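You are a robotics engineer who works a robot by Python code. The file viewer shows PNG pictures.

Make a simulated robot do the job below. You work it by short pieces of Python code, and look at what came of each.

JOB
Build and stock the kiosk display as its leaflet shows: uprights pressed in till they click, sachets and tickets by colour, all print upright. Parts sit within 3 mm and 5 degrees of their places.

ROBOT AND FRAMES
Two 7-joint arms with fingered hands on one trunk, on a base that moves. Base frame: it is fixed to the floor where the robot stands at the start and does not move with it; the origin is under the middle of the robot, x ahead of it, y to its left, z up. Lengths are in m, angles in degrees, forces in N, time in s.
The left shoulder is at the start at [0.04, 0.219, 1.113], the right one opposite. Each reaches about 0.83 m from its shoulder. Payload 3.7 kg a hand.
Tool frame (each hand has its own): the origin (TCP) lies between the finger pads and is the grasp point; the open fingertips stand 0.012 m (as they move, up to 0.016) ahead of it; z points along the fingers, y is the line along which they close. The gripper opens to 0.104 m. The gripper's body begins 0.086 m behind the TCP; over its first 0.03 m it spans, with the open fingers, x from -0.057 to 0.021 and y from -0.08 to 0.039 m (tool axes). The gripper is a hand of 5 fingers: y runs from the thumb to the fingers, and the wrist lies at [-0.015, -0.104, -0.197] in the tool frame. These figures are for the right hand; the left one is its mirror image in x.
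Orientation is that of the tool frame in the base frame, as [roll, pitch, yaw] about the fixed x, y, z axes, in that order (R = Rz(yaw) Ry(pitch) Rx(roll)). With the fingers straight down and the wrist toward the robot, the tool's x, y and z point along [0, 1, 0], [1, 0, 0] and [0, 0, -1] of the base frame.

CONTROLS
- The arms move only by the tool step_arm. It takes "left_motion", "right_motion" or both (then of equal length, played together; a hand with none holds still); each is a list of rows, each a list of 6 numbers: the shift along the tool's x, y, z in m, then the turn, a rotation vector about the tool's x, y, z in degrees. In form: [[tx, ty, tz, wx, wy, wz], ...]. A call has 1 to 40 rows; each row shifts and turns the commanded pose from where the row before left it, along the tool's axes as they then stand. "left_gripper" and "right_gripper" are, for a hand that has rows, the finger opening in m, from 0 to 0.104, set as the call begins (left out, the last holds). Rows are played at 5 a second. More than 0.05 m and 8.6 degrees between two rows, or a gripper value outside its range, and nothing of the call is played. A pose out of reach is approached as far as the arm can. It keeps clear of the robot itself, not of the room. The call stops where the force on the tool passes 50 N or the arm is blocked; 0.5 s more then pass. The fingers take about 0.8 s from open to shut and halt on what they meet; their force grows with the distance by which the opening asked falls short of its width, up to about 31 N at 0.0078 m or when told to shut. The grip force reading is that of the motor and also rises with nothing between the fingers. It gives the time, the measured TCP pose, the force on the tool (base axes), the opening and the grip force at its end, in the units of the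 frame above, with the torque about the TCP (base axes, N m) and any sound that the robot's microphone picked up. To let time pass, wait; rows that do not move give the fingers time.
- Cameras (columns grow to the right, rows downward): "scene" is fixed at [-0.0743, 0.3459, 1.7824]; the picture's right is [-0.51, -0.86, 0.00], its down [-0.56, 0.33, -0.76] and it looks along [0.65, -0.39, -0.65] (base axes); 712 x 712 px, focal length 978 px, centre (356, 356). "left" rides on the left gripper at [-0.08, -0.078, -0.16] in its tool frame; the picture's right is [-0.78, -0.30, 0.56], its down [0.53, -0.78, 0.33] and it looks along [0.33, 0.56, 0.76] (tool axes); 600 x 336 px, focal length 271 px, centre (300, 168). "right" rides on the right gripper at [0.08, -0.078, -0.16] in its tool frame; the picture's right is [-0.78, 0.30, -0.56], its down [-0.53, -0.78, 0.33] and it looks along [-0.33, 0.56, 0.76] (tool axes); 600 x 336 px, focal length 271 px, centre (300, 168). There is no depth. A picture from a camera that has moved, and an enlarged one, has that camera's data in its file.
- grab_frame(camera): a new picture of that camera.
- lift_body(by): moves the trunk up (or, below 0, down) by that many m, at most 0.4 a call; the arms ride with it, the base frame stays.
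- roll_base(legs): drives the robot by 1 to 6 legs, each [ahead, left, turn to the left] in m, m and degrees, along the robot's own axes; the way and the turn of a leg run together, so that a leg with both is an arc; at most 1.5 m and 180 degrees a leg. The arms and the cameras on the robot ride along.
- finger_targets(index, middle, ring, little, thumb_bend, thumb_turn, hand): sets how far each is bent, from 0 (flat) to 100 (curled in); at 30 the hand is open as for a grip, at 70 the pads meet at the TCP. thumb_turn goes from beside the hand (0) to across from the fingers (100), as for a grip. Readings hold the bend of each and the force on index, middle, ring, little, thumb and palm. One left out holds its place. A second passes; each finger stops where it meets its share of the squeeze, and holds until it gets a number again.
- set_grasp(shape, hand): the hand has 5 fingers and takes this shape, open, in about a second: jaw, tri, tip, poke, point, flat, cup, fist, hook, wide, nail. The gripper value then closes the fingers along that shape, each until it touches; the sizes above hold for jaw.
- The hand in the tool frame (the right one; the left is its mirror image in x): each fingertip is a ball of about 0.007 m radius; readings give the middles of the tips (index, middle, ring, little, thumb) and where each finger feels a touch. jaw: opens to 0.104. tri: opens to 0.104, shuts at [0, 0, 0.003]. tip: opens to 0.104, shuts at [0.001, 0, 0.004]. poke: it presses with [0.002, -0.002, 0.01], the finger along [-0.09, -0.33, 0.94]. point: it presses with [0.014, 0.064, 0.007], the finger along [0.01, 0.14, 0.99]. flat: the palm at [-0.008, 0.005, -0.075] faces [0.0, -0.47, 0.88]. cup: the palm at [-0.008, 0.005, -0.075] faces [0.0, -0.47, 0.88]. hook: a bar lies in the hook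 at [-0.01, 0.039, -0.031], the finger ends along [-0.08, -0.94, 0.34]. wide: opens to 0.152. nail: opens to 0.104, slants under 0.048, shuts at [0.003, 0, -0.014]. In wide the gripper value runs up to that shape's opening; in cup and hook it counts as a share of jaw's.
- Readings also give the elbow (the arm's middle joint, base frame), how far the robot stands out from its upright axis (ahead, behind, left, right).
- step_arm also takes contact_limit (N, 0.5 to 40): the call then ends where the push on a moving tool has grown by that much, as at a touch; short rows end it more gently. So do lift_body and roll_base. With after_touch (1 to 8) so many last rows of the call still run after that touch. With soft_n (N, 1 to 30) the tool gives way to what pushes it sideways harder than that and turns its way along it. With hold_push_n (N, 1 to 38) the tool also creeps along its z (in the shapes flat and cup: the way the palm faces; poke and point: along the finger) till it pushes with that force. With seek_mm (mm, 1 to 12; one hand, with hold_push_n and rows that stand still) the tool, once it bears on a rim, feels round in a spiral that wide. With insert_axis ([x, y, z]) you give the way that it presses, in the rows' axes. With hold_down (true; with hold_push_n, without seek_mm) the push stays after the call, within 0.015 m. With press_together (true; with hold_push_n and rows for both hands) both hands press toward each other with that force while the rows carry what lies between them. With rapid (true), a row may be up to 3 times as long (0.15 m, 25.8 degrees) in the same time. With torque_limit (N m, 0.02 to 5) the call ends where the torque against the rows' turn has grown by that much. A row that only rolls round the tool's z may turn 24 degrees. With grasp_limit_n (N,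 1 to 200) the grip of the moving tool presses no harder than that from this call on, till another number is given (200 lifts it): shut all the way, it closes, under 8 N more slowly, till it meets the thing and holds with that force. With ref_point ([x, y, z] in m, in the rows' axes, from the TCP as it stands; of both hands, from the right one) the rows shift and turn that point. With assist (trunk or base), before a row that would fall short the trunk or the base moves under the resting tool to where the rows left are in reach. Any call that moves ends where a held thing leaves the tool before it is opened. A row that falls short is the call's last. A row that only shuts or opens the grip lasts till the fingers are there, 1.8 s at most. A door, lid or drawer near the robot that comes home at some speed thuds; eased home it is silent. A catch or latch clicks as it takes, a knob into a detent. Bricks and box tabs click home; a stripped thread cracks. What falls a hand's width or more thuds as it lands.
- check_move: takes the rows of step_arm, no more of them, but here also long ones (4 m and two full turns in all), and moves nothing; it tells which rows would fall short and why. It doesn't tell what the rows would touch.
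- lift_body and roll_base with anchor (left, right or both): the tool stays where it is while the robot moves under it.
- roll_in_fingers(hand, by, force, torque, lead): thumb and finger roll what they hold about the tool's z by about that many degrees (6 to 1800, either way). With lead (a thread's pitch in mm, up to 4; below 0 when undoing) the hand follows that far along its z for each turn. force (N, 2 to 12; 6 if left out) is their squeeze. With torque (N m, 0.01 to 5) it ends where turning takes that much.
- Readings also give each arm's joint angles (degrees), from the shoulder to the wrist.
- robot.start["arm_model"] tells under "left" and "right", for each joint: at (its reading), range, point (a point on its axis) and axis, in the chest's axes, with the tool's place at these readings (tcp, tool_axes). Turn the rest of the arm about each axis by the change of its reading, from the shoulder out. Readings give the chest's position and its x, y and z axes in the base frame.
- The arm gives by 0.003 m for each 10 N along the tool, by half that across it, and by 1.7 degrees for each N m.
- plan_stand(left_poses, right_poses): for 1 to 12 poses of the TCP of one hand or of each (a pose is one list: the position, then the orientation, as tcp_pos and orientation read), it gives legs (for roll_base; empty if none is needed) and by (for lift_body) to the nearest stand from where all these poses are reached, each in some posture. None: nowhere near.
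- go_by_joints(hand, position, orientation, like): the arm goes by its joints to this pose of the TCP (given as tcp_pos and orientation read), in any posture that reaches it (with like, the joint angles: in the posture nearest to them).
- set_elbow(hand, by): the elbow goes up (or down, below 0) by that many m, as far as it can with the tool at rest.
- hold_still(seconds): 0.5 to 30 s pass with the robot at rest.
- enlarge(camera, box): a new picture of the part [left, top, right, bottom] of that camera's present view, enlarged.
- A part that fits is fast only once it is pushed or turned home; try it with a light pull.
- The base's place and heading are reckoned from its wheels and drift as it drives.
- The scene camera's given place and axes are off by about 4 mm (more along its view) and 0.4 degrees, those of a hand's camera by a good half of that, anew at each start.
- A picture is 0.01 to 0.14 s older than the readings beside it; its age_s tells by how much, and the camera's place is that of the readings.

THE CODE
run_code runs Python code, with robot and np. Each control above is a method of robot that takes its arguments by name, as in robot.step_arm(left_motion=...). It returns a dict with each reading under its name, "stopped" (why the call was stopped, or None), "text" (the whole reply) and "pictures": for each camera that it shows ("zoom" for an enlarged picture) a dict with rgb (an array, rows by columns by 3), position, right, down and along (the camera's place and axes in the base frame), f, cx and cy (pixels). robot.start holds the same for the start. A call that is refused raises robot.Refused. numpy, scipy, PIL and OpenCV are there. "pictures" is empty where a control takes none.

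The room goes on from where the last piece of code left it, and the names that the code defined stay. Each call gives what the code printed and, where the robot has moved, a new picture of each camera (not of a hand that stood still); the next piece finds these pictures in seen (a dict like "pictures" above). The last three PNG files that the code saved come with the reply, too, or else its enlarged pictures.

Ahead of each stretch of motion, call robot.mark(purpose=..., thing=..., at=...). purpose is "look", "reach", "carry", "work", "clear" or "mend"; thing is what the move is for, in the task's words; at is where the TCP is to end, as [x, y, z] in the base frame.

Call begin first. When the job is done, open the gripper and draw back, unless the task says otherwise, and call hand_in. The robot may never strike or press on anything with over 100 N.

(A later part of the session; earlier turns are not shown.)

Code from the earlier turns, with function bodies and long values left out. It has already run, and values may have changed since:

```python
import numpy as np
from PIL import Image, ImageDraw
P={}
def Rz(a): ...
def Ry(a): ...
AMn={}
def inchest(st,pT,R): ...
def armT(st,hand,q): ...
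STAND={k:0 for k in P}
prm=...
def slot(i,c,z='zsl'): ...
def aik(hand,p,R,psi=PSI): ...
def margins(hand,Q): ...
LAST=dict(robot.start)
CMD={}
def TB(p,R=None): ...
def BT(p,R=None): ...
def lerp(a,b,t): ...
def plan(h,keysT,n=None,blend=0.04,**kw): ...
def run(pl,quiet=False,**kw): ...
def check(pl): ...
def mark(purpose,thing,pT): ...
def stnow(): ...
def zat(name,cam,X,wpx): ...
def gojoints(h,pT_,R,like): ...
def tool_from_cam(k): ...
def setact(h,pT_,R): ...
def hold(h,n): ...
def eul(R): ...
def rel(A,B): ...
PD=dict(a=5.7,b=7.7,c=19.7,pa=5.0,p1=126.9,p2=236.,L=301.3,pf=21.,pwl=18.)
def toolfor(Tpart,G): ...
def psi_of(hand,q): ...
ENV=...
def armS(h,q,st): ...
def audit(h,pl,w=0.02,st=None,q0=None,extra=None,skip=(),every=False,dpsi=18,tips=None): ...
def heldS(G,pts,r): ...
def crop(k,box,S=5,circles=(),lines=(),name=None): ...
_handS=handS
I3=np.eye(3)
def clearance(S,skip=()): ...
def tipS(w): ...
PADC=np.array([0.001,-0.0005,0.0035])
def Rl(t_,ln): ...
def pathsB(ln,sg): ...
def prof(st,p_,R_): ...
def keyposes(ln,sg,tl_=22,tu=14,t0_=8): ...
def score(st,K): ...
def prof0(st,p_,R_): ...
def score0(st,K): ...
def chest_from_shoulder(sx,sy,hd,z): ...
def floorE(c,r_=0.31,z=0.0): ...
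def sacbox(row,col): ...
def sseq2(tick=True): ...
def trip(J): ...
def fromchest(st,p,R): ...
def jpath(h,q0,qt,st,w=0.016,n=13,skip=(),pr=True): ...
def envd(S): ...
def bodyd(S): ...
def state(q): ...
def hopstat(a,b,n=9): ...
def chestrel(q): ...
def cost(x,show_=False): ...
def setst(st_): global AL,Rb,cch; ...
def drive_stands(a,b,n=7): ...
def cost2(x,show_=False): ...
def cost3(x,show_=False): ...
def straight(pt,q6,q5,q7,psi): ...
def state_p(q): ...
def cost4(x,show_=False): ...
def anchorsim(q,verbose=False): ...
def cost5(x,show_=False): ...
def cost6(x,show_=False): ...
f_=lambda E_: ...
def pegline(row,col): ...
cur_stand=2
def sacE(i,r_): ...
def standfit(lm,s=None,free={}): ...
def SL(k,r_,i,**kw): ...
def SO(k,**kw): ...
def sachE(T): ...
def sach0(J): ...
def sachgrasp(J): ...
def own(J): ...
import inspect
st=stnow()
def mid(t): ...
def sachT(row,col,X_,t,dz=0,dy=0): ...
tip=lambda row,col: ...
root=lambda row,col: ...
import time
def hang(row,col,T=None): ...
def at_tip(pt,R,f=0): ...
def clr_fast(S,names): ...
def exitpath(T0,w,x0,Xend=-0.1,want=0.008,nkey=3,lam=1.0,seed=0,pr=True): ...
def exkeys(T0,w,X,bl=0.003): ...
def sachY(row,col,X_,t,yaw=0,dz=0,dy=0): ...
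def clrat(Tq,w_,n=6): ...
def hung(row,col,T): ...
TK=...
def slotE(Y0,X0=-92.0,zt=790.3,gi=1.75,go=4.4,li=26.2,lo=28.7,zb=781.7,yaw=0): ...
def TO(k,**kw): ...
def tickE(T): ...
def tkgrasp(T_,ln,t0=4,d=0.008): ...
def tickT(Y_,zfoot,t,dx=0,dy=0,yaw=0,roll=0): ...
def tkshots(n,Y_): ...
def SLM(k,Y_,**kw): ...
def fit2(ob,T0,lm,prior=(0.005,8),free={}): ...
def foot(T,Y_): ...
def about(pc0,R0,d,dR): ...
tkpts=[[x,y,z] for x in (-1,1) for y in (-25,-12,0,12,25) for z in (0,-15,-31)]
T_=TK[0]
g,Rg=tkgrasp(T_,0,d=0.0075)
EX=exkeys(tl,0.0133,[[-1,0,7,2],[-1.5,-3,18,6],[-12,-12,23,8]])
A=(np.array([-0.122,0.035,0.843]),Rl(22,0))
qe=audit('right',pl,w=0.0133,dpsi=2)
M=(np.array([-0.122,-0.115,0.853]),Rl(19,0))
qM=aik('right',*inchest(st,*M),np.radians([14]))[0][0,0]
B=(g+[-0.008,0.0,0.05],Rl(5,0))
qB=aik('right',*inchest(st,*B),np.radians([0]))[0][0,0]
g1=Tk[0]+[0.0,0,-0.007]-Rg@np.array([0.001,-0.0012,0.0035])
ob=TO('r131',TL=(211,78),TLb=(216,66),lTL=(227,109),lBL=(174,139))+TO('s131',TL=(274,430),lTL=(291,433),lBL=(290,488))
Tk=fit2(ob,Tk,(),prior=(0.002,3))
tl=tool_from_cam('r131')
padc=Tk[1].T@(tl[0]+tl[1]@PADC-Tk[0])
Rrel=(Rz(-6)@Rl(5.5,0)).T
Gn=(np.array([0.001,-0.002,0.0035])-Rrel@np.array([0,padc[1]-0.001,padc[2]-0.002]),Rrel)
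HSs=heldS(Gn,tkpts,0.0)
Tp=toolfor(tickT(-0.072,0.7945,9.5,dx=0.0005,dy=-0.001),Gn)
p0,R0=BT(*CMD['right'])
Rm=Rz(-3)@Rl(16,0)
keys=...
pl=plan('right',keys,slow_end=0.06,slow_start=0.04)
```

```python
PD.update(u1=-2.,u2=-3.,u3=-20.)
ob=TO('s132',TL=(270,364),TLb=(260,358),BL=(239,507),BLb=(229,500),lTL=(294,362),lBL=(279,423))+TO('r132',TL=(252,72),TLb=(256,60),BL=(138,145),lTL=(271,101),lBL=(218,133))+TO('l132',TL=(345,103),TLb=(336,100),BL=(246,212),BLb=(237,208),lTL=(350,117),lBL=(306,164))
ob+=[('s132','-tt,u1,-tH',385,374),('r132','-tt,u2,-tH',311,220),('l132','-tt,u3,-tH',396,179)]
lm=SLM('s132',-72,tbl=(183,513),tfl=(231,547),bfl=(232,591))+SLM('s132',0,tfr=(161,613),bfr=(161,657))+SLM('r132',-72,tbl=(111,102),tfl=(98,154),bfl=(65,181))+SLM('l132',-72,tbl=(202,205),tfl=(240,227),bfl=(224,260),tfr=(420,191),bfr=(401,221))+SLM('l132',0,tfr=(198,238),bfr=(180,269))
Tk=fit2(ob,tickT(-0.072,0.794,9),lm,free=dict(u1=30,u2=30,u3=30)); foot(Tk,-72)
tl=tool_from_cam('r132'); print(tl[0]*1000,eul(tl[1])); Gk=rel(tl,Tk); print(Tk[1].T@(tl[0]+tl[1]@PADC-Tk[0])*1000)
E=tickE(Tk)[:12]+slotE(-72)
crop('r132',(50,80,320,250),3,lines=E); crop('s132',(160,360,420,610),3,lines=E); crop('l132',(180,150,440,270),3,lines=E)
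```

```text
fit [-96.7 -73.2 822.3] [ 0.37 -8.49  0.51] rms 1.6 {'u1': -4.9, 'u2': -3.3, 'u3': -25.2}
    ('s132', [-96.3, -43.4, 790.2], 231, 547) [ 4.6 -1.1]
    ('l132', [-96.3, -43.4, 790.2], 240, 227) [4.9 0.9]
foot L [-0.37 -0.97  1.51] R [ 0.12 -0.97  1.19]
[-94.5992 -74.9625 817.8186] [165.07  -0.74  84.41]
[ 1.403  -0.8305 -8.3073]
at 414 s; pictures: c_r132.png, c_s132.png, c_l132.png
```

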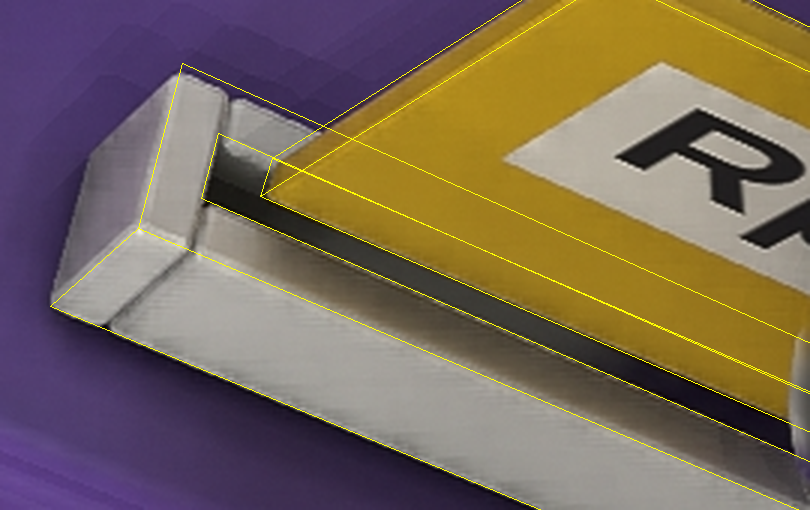

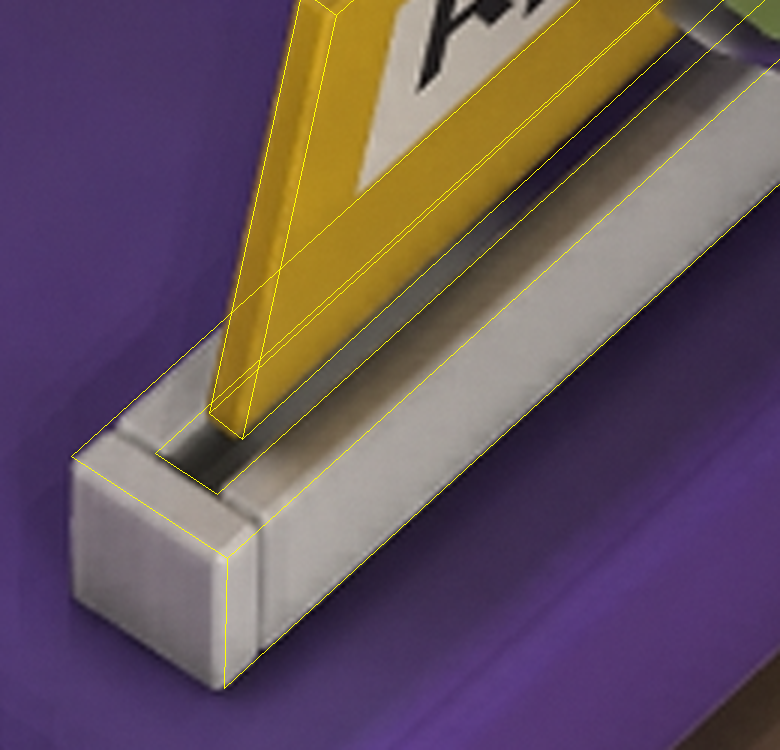

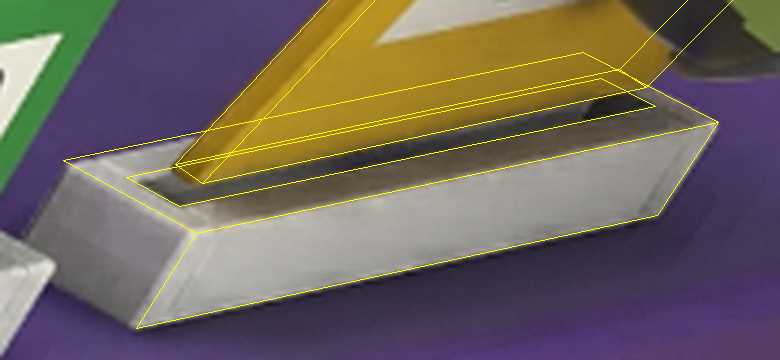

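```python
setact('right',*tl); pc=tl[0]+tl[1]@PADC
ks=[about(pc,tl[1],d,Rz(a)) for d,a in (([-0.55,1.35,0.1],-0.5),([-0.6,1.4,-0.4],-0.5),([-0.6,1.4,-1.4],-0.5),([-0.4,1.4,-2.6],-0.5),([0.0,1.4,-4.2],-0.5))]
mark('carry','yellow ticket',ks[-1][0]+[0.003,0,-0.005])
r=run({'right':[TB(*k) for k in ks]},contact_limit=3.5); tkshots(133,-0.072)
```

```text
t 414.8 stopped: None
right T [-94.5 -72.7 815.2] err [0.1 0.9 1.6] [-0.03  0.04 -0.05] F [ 0.1  0.7 -0.6] w 0.0 g 4.5 ff [4.6, 0.0, 0.0, 0.0, 4.7, 0.0]
   q [-9.4, 12.6, 4.8, 115.3, -10.8, -59.9, 31.3] elbow [-0.516 -0.175  0.914]
right_touch [[0.0011, -0.0009, 0.0047], None, None, None, [0.0014, -0.0028, 0.0038]]
at 415 s; pictures: scene, right, 1160_zoom.png, 1162_zoom.png, 1164_zoom.png
```

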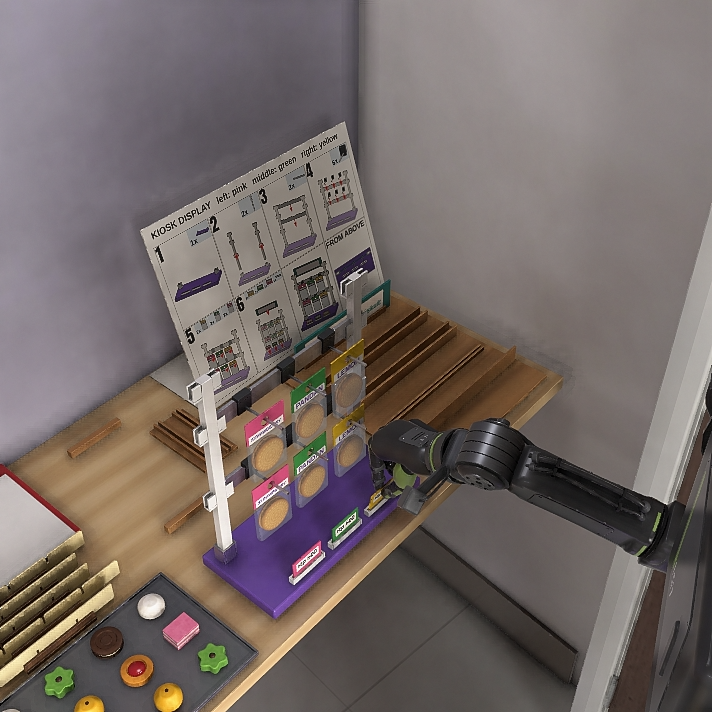

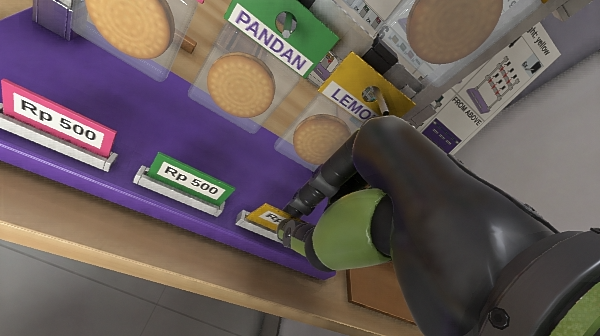

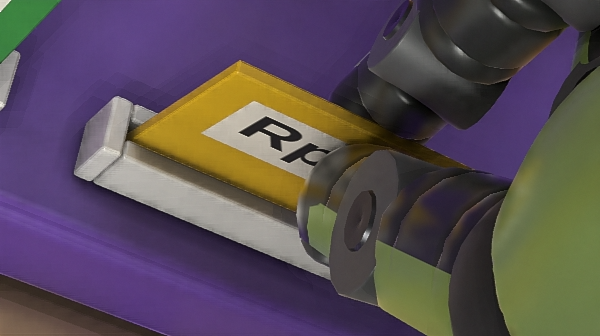

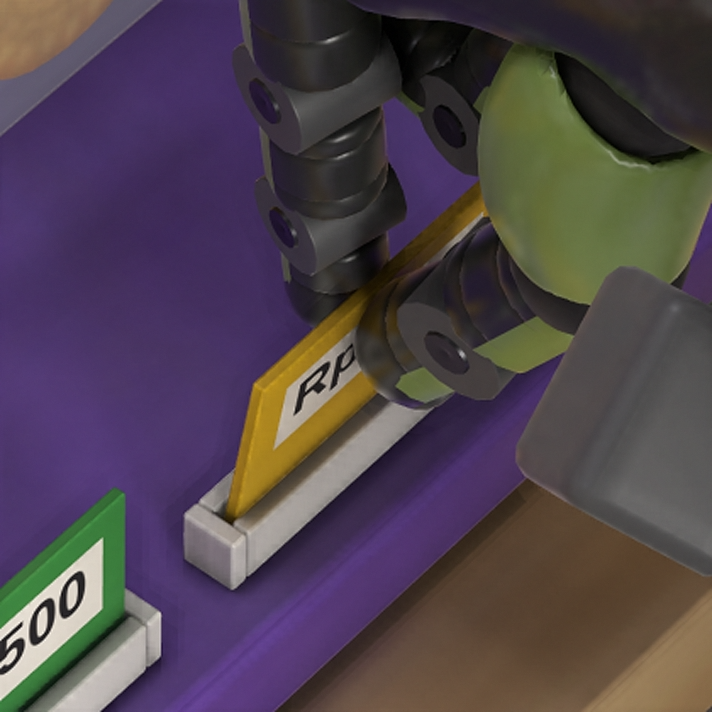

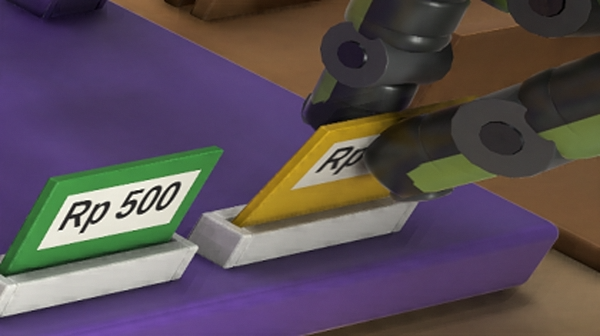

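```python
p1,R1=BT(*CMD['right']); pc=p1+R1@PADC
ks=[about(pc,R1,[0.9,0,-1.8],I3),about(pc,R1,[2.0,0,-3.5],Ry(0.4)),about(pc,R1,[3.0,0,-4.6],Ry(0.8)),about(pc,R1,[3.7,0,-5.2],Ry(1.0))]
print(clrat(ks[-1],0.012))
r=run({'right':[TB(*k) for k in ks]},contact_limit=3.5); tkshots(134,-0.072)
```

```text
{'sl0': 6, 'pg0-1': 6, 'base': 13, 'sb0-1': 16, 'sc0-1': 28, 'table': 29}
t 416.0 stopped: None
right T [-91.2 -72.2 808.6] err [-0.3  1.4  0.2] [-0.16 -0.25 -0.14] F [-0.4 -0.5  0.5] w 0.0 g 3.5 ff [4.8, 0.0, 0.0, 0.0, 5.6, 0.0]
   q [-8.5, 12.7, 4.7, 113.6, -10.3, -59.9, 31.1] elbow [-0.509 -0.175  0.915]
right_touch [[0.0005, -0.0005, 0.0009], None, None, None, [0.0008, -0.0028, 0.0042]]
at 416 s; pictures: scene, right, 1168_zoom.png, 1170_zoom.png, 1172_zoom.png
```

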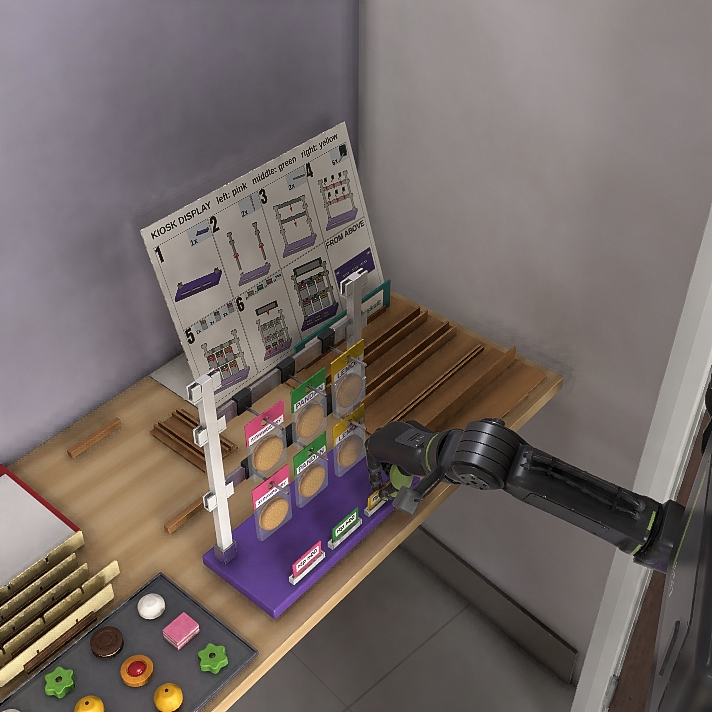

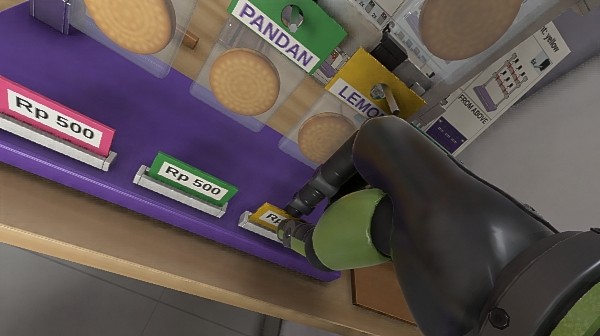

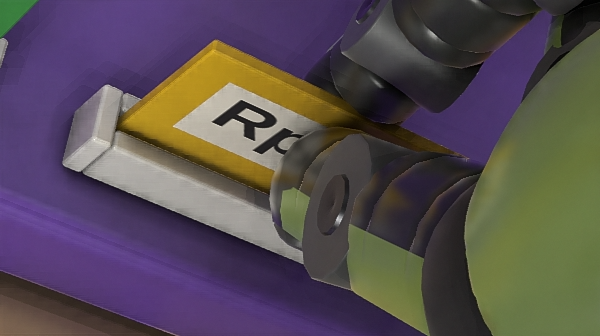

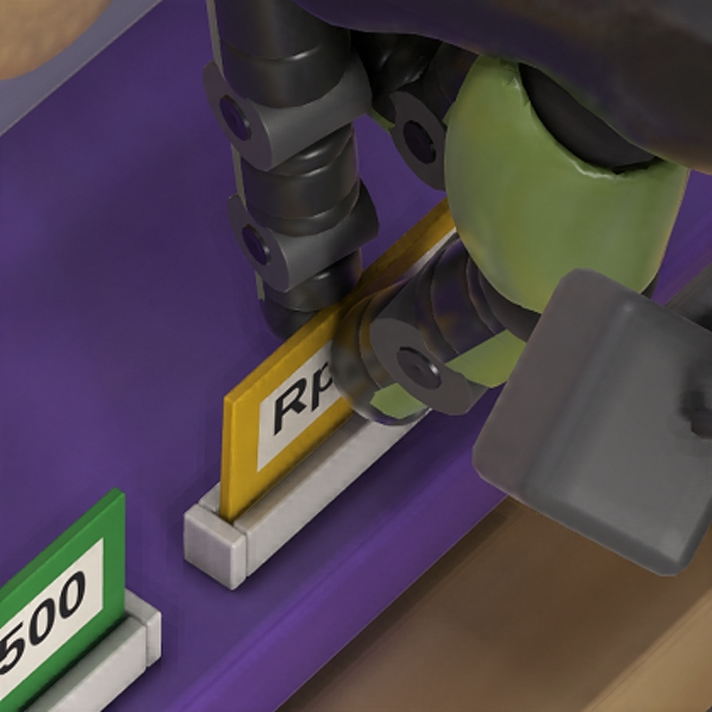

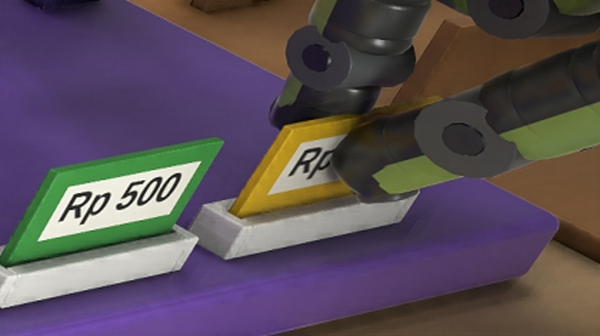

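```python
PD.update(u1=-22.,u2=-22.,u3=-22.,u4=-18.)
ob=TO('s134',TL=(233,402),TLb=(223,396),lTL=(260,402),lBL=(257,472))+TO('r134',TL=(212,51),TLb=(216,39),lTL=(229,82),lBL=(172,125))+TO('l134',TL=(293,128),TLb=(285,125),lTL=(300,142),lBL=(268,194))
ob+=[('s134','-tt,tw,u1',230,518),('r134','-tt,tw,u2',118,129),('l134','-tt,tw,u3',237,216)]
lm=SLM('s134',-72,tbl=(183,513),tfl=(235,547),bfl=(234,591))+SLM('s134',0,tfr=(161,613),bfr=(161,657))+SLM('r134',-72,tbl=(107,82),tfl=(93,137),bfl=(60,165))+SLM('l134',-72,tbl=(202,205),tfl=(243,227),bfl=(224,260),bfr=(401,221))+SLM('l134',0,tfr=(198,238),bfr=(180,269))
Tk=fit2(ob,tickT(-0.072,0.782,0),lm,free=dict(u1=30,u2=30,u3=30)); foot(Tk,-72)
tl=tool_from_cam('r134'); print(tl[0]*1000,eul(tl[1]))
```

```text
fit [-93.3 -71.3 813.5] [-0.26 -0.91 -2.18] rms 1.1 {'u1': -23.0, 'u2': -23.8, 'u3': -23.3}
foot L [ 0.13  0.47 -7.89] R [-1.78  0.51 -7.66]
[-90.7861 -73.3259 808.1631] [165.96  -0.53  83.8 ]
at 416 s; pictures: none, as the robot has not moved
```

```python
setact('right',*tl)
mark('clear','yellow ticket',tl[0]+[-0.02,-0.02,0.03])
r=run({'right':hold('right',3)},right_gripper=0.012); time.sleep(0.6); tkshots(135,-0.072)
```

```text
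t 417.3 stopped: None
right T [-90.9 -72.3 808.5] err [-0.1  1.   0.3] [ 0.05 -0.17  0.06] F [0.4 0.2 0.2] w 0.0122 g 0.0 ff [0.0, 0.0, 0.0, 0.1, 0.0, 0.0]
   q [-8.5, 12.7, 4.7, 113.6, -10.3, -59.8, 31.1] elbow [-0.509 -0.175  0.915]
at 417 s; pictures: scene, right, 1176_zoom.png, 1178_zoom.png, 1180_zoom.png
```

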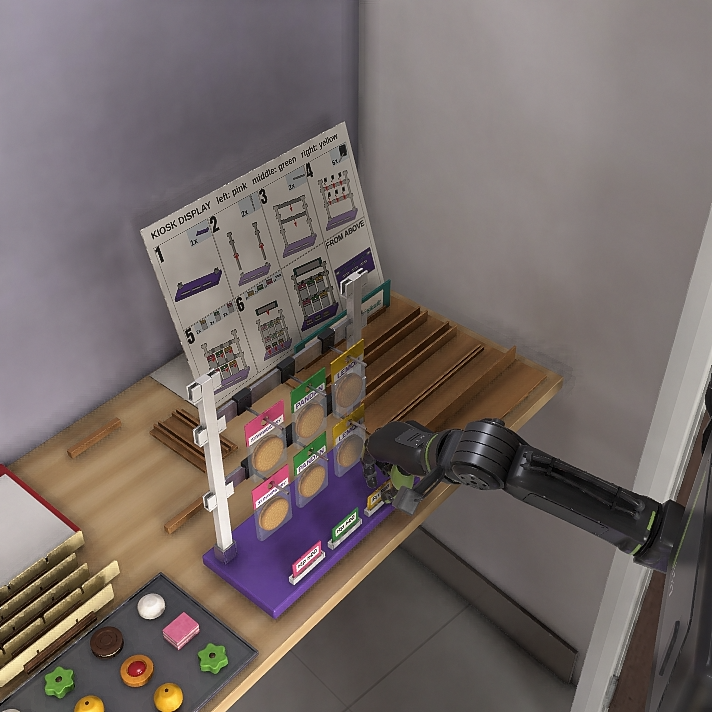

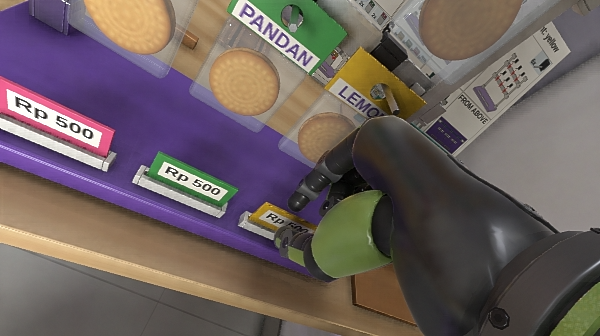

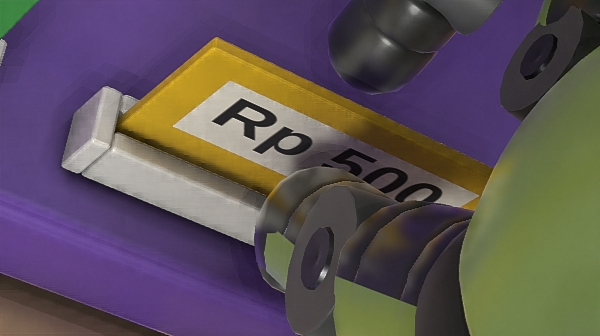

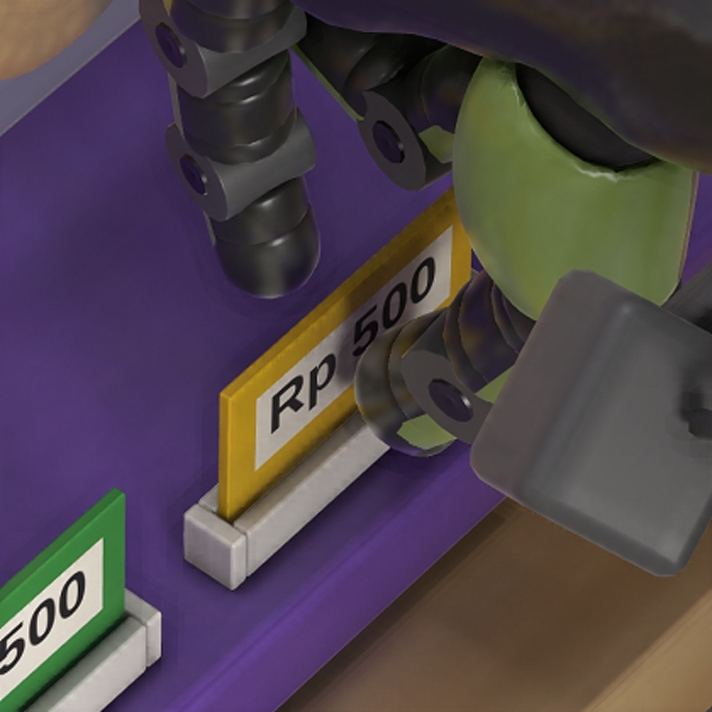

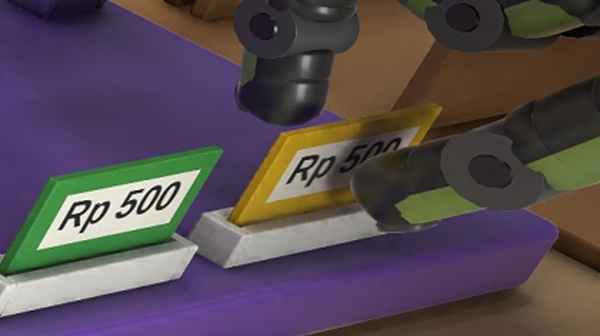

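```python
ob=TO('s135',TL=(229,398),TLb=(219,392),lTL=(257,399),lBL=(255,470),lTR=(452,226))+TO('r135',TL=(212,48),TLb=(216,36),lTL=(230,80),lBL=(172,125),lTR=(482,195))+TO('l135',TL=(289,135),TLb=(281,132),lTL=(297,149),lBL=(267,202),TR=(442,105),lTR=(421,125))
ob+=[('s135','-tt,tw,u1',229,518),('r135','-tt,tw,u2',118,129),('l135','-tt,tw,u3',236,224)]
lm=SLM('s135',-72,tbl=(183,513),tfl=(235,547),bfl=(234,591))+SLM('s135',0,tfr=(161,613),bfr=(161,657))+SLM('r135',-72,tbl=(107,83),tfl=(93,138),bfl=(60,166))+SLM('l135',-72,tbl=(202,213),tfl=(243,235),bfl=(224,268))+SLM('l135',0,tfr=(198,246),bfr=(180,277))
Tk=fit2(ob,tickT(-0.072,0.782,0),lm,free=dict(u1=30,u2=30,u3=30)); foot(Tk,-72); TK[0]['done']=Tk
tl=tool_from_cam('r135'); setact('right',*tl); FT=np.array(LAST['right_fingertips'])
print([Tk[1].T@(tl[0]+tl[1]@FT[i]-Tk[0])*1000 for i in (0,4)])
ENV['tkd0']=([-93.5,-97,781],[-90.8,-46.5,813.2])
print({k:round(float(prm[k]),1) for k in ('hdx','hdy','hdw','hdz','hdh','RL','pa','pf','ph','pw','uw','ut')})
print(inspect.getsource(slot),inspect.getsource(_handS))
st=stnow(); print(st, armT(st,'right',LAST['right_joint angles'])[1])
for dz in (0,-0.1,-0.15,-0.2,-0.25):
    s2=(st[0],st[1],st[2],st[3]+dz)
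    for t_ in (0,5,10,15):
        o=[]
        for ps in (-30,-15,0,15):
            a=aik('right',*inchest(s2,np.array([0.1856,-0.31,0.812]),Rl(t_,0)),np.radians([ps]))
            if a is None: continue
            q=a[0][0,0]; c=clearance(armS('right',q,s2)); k=min(c,key=c.get); o.append((ps,int(q[3]),round(margins('right',q)),k,round(c[k]*1000)))
        print(dz,t_,o)
```

```text
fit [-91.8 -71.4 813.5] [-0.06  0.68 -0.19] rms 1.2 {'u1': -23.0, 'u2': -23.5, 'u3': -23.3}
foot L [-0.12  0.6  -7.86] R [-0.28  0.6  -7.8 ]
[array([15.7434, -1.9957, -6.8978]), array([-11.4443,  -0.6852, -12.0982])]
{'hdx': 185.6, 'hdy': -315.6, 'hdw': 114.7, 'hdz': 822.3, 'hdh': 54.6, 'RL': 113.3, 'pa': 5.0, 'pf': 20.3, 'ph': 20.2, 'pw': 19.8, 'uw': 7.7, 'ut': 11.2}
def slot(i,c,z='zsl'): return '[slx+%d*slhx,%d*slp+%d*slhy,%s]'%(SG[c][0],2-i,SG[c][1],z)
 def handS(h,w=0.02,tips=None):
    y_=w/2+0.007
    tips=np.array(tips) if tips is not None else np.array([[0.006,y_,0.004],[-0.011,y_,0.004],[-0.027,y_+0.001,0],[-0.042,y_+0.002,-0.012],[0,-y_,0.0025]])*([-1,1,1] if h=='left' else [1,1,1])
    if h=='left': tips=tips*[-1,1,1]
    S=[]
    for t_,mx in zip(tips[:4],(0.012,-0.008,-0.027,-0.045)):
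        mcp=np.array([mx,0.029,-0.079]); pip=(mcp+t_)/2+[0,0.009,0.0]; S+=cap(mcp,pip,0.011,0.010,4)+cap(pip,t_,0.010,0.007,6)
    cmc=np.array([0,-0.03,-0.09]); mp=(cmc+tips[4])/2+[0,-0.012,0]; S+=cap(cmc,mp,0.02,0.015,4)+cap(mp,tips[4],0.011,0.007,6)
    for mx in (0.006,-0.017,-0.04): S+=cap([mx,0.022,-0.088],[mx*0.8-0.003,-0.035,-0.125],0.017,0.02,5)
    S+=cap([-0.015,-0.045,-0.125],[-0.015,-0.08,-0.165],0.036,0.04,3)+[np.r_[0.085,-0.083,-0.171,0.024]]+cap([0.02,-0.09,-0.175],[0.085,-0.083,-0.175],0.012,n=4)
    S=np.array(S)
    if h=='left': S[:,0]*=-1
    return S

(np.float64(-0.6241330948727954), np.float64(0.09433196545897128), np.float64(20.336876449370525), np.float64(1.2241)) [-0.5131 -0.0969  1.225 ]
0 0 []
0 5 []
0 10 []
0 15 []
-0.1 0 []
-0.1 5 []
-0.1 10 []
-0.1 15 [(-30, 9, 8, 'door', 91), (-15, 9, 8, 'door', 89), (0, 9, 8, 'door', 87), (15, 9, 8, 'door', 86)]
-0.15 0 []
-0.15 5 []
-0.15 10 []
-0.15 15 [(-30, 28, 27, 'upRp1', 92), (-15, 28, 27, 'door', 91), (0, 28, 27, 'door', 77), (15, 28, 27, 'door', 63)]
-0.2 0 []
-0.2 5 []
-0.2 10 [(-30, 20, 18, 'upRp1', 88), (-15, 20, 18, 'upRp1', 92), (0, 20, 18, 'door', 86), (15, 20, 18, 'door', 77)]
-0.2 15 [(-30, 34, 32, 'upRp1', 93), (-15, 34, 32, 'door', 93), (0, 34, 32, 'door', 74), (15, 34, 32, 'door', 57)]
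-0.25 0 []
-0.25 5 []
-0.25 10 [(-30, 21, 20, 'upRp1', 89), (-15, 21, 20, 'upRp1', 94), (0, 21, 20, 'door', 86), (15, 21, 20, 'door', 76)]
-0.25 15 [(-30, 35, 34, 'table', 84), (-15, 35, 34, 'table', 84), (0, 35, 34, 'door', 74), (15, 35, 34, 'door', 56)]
at 417 s; pictures: none, as the robot has not moved
```

```python
for z_ in (1.108,1.135):
  for ln in (0,15,30,-15):
    for t_ in (6,10,14,18):
        o=[]
        for ps in (0,15,30,45,60,75):
            a=aik('right',*inchest(st,np.array([0.0,0.0,z_]),Rl(t_,ln)),np.radians([ps]))
            q=a[0][0,0]; c=clearance(armS('right',q,st)); k=min(c,key=c.get); o.append((ps,int(q[5]),round(margins('right',q)),round(c['door']*1000)))
        print(z_,ln,t_,o)
print(AMn['right'][5])
```

```text
1.108 0 6 [(0, -112, 2, 199), (15, -112, 2, 176), (30, -109, 5, 126), (45, -104, 11, 85), (60, -96, 19, 54), (75, -87, 28, 33)]
1.108 0 10 [(0, -109, 5, 199), (15, -109, 5, 173), (30, -107, 8, 122), (45, -102, 13, 79), (60, -95, 20, 48), (75, -86, 28, 27)]
1.108 0 14 [(0, -106, 9, 199), (15, -106, 8, 170), (30, -104, 10, 117), (45, -100, 15, 74), (60, -93, 21, 42), (75, -85, 29, 21)]
1.108 0 18 [(0, -102, 13, 199), (15, -103, 12, 166), (30, -101, 13, 113), (45, -98, 17, 68), (60, -92, 22, 36), (75, -85, 30, 16)]
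1.108 15 6 [(0, -109, 6, 188), (15, -104, 10, 131), (30, -98, 16, 79), (45, -90, 25, 37), (60, -80, 34, 5), (75, -70, 37, -14)]
1.108 15 10 [(0, -105, 9, 186), (15, -101, 13, 127), (30, -95, 19, 74), (45, -88, 27, 30), (60, -79, 34, -2), (75, -69, 34, -21)]
1.108 15 14 [(0, -102, 13, 185), (15, -98, 16, 124), (30, -92, 22, 69), (45, -85, 29, 24), (60, -77, 31, -8), (75, -67, 31, -28)]
1.108 15 18 [(0, -98, 16, 183), (15, -95, 20, 121), (30, -89, 25, 65), (45, -83, 28, 19), (60, -75, 28, -15), (75, -66, 28, -34)]
1.108 30 6 [(0, -101, 14, 150), (15, -93, 21, 91), (30, -84, 30, 38), (45, -75, 37, -5), (60, -64, 37, -36), (75, -53, 37, -54)]
1.108 30 10 [(0, -97, 17, 149), (15, -90, 25, 88), (30, -81, 33, 34), (45, -72, 34, -10), (60, -61, 34, -42), (75, -50, 34, -60)]
1.108 30 14 [(0, -93, 21, 147), (15, -86, 28, 86), (30, -78, 32, 31), (45, -69, 32, -14), (60, -59, 32, -47), (75, -48, 32, -64)]
1.108 30 18 [(0, -90, 25, 147), (15, -83, 29, 85), (30, -74, 29, 29), (45, -65, 29, -17), (60, -56, 29, -50), (75, -46, 29, -68)]
1.108 -15 6 [(0, -111, 4, 199), (15, -115, 0, 199), (30, -116, -1, 171), (45, -114, 1, 132), (60, -109, 6, 102), (75, -102, 13, 82)]
1.108 -15 10 [(0, -108, 7, 199), (15, -112, 3, 199), (30, -114, 1, 167), (45, -112, 2, 127), (60, -108, 7, 97), (75, -101, 13, 77)]
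1.108 -15 14 [(0, -104, 10, 199), (15, -109, 6, 199), (30, -111, 3, 163), (45, -110, 4, 122), (60, -107, 8, 92), (75, -101, 13, 73)]
1.108 -15 18 [(0, -100, 14, 199), (15, -106, 9, 199), (30, -108, 6, 159), (45, -108, 6, 118), (60, -106, 9, 88), (75, -101, 14, 69)]
1.135 0 6 [(0, -115, -1, 199), (15, -115, 0, 182), (30, -112, 3, 133), (45, -106, 9, 92), (60, -98, 17, 60), (75, -88, 26, 36)]
1.135 0 10 [(0, -112, 2, 199), (15, -112, 2, 179), (30, -110, 5, 129), (45, -104, 10, 86), (60, -97, 18, 54), (75, -88, 27, 30)]
1.135 0 14 [(0, -109, 5, 199), (15, -110, 5, 176), (30, -107, 7, 124), (45, -102, 12, 81), (60, -95, 19, 48), (75, -87, 27, 25)]
1.135 0 18 [(0, -105, 9, 199), (15, -106, 8, 173), (30, -105, 10, 120), (45, -100, 14, 76), (60, -94, 20, 42), (75, -86, 28, 20)]
1.135 15 6 [(0, -112, 3, 192), (15, -107, 7, 136), (30, -101, 14, 85), (45, -92, 22, 42), (60, -82, 32, 10), (75, -72, 38, -12)]
1.135 15 10 [(0, -109, 6, 190), (15, -105, 10, 132), (30, -98, 16, 80), (45, -90, 24, 36), (60, -81, 34, 3), (75, -70, 35, -19)]
1.135 15 14 [(0, -105, 9, 188), (15, -102, 13, 129), (30, -95, 19, 75), (45, -88, 27, 30), (60, -79, 32, -4), (75, -69, 32, -25)]
1.135 15 18 [(0, -102, 13, 186), (15, -98, 16, 125), (30, -93, 22, 70), (45, -85, 29, 24), (60, -77, 29, -10), (75, -68, 29, -31)]
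1.135 30 6 [(0, -103, 11, 152), (15, -96, 18, 94), (30, -87, 27, 42), (45, -77, 37, -1), (60, -66, 37, -33), (75, -55, 37, -52)]
1.135 30 10 [(0, -100, 14, 150), (15, -93, 22, 90), (30, -84, 30, 37), (45, -74, 35, -7), (60, -63, 35, -40), (75, -52, 35, -58)]
1.135 30 14 [(0, -97, 18, 148), (15, -90, 25, 87), (30, -81, 32, 32), (45, -71, 32, -13), (60, -61, 32, -45), (75, -50, 32, -64)]
1.135 30 18 [(0, -93, 21, 147), (15, -86, 29, 85), (30, -78, 30, 29), (45, -68, 30, -17), (60, -58, 30, -50), (75, -48, 30, -67)]
1.135 -15 6 [(0, -113, 1, 199), (15, -117, -3, 199), (30, -118, -4, 179), (45, -116, -1, 140), (60, -111, 4, 109), (75, -103, 11, 86)]
1.135 -15 10 [(0, -110, 4, 199), (15, -115, 0, 199), (30, -116, -2, 175), (45, -114, 0, 135), (60, -110, 5, 104), (75, -103, 12, 81)]
1.135 -15 14 [(0, -107, 7, 199), (15, -112, 3, 199), (30, -114, 1, 172), (45, -113, 2, 131), (60, -109, 6, 99), (75, -103, 12, 77)]
1.135 -15 18 [(0, -104, 11, 199), (15, -109, 6, 199), (30, -111, 3, 168), (45, -111, 3, 126), (60, -108, 7, 95), (75, -102, 12, 73)]
[[ -66.  170.]
 [ -23.  147.]
 [-147.  147.]
 [   2.  144.]
 [-164.  164.]
 [-115.  115.]
 [-172.  172.]]
at 417 s; pictures: none, as the robot has not moved
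```

```python
import linecache
ks=[k for k in linecache.cache if k.startswith('code')]
ks.sort(key=lambda s:int(''.join(c for c in s if c.isdigit()) or 0))
print(len(ks),ks[-3:])
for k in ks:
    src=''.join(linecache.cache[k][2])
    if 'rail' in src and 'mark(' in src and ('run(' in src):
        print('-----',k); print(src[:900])
```

```text
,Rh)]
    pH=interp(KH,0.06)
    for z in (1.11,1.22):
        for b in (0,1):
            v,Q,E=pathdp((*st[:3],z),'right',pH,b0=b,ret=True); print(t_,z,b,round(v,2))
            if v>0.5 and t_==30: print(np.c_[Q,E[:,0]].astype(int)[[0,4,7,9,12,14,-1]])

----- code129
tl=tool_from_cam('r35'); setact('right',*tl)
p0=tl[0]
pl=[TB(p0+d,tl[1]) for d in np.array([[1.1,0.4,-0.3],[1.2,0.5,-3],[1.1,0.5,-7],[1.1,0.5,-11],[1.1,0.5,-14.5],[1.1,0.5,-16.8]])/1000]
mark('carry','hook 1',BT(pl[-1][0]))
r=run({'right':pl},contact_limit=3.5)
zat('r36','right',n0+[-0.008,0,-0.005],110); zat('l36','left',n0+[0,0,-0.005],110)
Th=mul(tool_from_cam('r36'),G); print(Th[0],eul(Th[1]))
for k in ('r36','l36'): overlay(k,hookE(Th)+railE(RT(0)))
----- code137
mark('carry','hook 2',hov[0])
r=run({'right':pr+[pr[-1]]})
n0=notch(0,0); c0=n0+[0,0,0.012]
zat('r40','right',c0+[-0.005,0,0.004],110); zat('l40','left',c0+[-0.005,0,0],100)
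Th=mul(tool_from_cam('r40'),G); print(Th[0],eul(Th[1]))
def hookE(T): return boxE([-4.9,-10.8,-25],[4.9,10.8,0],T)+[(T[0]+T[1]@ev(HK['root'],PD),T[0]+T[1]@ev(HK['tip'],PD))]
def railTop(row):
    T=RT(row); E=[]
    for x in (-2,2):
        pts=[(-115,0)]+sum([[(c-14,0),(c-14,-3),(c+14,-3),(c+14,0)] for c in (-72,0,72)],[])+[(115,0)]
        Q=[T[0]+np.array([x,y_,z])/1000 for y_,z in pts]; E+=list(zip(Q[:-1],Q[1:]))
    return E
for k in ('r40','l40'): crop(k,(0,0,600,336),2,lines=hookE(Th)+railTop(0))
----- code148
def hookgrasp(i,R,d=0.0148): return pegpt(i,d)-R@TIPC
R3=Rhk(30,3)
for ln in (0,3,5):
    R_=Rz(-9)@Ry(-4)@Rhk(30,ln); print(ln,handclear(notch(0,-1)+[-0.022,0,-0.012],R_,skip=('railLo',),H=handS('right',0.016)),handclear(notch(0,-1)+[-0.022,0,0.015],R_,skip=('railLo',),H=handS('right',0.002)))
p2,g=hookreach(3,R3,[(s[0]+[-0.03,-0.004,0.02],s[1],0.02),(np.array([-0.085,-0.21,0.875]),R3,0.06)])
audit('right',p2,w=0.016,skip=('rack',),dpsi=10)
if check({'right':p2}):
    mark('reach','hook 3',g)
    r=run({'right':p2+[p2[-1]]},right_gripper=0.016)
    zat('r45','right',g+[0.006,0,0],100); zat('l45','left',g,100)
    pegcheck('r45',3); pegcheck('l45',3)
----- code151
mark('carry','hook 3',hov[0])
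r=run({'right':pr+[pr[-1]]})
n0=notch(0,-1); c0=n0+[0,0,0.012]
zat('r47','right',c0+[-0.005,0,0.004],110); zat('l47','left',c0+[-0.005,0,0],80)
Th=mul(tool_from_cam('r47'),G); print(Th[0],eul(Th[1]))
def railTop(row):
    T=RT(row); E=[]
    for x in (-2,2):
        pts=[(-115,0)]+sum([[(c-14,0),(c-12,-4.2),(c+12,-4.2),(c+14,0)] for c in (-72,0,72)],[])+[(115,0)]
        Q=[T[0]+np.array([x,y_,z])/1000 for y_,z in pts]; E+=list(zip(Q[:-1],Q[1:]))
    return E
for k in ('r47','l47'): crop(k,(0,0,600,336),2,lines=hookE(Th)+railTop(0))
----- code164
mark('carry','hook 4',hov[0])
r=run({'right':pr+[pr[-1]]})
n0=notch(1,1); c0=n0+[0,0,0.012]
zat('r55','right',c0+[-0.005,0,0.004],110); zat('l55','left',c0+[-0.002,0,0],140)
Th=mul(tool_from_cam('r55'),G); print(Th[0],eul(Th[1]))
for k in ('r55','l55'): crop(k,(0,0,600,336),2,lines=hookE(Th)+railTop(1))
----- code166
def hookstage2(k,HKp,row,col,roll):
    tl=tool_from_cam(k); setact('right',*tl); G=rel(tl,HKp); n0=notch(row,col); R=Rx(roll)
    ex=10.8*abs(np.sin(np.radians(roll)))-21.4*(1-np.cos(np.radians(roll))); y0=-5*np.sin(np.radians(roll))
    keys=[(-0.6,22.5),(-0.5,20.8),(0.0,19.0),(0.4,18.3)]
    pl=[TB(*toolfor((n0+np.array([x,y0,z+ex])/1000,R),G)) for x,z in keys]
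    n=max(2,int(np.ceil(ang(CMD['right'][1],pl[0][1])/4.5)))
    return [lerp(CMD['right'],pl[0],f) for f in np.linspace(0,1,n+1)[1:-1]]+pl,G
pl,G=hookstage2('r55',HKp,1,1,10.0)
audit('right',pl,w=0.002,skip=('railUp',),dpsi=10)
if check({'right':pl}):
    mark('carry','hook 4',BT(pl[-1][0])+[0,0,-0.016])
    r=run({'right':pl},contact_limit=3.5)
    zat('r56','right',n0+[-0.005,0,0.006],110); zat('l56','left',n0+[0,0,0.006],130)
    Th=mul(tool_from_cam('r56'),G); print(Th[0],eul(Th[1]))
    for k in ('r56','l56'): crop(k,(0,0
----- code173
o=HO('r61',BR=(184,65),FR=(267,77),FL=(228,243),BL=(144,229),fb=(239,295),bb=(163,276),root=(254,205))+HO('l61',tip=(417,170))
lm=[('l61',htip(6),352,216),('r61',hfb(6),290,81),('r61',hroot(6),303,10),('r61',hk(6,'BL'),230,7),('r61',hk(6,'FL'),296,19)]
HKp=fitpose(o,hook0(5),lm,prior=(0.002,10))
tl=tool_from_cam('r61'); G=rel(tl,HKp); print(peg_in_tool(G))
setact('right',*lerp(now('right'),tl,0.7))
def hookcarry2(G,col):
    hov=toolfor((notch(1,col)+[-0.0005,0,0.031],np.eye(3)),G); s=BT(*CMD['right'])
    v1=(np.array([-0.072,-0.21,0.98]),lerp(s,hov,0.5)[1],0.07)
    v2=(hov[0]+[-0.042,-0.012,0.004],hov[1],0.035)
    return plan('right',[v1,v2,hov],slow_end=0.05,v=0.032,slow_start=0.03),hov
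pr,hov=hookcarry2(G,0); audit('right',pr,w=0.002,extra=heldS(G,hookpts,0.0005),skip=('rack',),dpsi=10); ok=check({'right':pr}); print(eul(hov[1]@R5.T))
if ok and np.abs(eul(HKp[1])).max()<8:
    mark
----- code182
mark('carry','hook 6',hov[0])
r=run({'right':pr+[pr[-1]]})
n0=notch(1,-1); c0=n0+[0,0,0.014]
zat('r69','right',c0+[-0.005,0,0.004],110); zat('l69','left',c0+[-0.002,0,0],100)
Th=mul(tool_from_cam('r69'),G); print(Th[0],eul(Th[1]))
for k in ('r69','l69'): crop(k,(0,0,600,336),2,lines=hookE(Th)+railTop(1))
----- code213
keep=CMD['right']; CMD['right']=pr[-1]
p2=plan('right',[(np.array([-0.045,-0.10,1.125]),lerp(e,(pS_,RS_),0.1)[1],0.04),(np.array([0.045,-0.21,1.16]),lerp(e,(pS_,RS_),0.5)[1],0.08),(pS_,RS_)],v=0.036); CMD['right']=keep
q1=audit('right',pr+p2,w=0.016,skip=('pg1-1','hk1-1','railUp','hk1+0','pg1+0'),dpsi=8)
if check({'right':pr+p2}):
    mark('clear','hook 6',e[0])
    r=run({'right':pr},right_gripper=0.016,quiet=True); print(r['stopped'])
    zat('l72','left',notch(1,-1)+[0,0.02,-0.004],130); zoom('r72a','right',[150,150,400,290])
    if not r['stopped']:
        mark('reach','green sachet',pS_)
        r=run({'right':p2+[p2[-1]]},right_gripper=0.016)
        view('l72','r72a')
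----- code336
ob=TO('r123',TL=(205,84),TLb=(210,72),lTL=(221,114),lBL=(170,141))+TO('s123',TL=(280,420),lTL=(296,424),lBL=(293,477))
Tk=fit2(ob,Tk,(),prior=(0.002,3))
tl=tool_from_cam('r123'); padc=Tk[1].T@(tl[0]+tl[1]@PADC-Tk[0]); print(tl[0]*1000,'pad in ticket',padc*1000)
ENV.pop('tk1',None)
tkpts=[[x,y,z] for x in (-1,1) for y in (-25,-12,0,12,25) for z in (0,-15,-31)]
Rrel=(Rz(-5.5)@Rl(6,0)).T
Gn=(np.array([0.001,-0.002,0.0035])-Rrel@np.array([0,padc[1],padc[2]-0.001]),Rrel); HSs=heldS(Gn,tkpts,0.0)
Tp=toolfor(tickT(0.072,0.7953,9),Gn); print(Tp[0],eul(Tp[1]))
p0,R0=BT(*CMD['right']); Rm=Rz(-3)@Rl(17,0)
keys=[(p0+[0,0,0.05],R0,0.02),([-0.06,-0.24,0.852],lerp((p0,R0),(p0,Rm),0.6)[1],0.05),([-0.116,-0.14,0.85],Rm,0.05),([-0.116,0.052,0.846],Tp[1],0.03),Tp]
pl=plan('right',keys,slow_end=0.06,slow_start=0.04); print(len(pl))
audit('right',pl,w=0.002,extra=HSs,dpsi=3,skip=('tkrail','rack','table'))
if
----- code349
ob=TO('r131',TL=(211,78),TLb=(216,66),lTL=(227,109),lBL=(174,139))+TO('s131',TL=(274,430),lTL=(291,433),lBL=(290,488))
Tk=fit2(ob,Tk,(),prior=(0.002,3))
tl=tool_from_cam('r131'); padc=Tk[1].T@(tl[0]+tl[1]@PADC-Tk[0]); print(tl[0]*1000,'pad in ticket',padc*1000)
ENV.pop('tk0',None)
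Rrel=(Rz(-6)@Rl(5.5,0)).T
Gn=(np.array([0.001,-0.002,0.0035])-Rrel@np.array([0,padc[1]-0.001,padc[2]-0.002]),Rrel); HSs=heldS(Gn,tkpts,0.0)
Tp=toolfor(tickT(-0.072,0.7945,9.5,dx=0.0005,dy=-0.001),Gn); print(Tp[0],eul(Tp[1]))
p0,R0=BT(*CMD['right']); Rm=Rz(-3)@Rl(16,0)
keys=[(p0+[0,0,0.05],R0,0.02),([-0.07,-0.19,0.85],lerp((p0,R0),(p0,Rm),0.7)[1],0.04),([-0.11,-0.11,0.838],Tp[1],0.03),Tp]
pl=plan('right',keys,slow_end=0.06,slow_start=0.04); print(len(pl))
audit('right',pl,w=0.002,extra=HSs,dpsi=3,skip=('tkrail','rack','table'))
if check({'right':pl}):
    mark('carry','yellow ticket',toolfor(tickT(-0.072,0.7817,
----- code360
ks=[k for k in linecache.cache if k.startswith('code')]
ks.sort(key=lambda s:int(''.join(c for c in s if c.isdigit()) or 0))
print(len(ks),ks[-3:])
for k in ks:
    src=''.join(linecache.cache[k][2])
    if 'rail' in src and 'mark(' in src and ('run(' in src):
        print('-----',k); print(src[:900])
at 417 s; pictures: none, as the robot has not moved
```

```python
P['s136f']=robot.grab_frame(camera='scene')['pictures']['scene']; STAND['s136f']=cur_stand
Image.fromarray(P['s136f']['rgb']).save('a1.png')
zat('s136','scene',[0.1856,-0.3156,0.80],170); Image.fromarray(P['s136']['rgb']).save('a2.png')
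Image.fromarray(P['r109h']['rgb']).save('a3.png')
```

```text
at 417 s; pictures: a1.png, a2.png, a3.png
```

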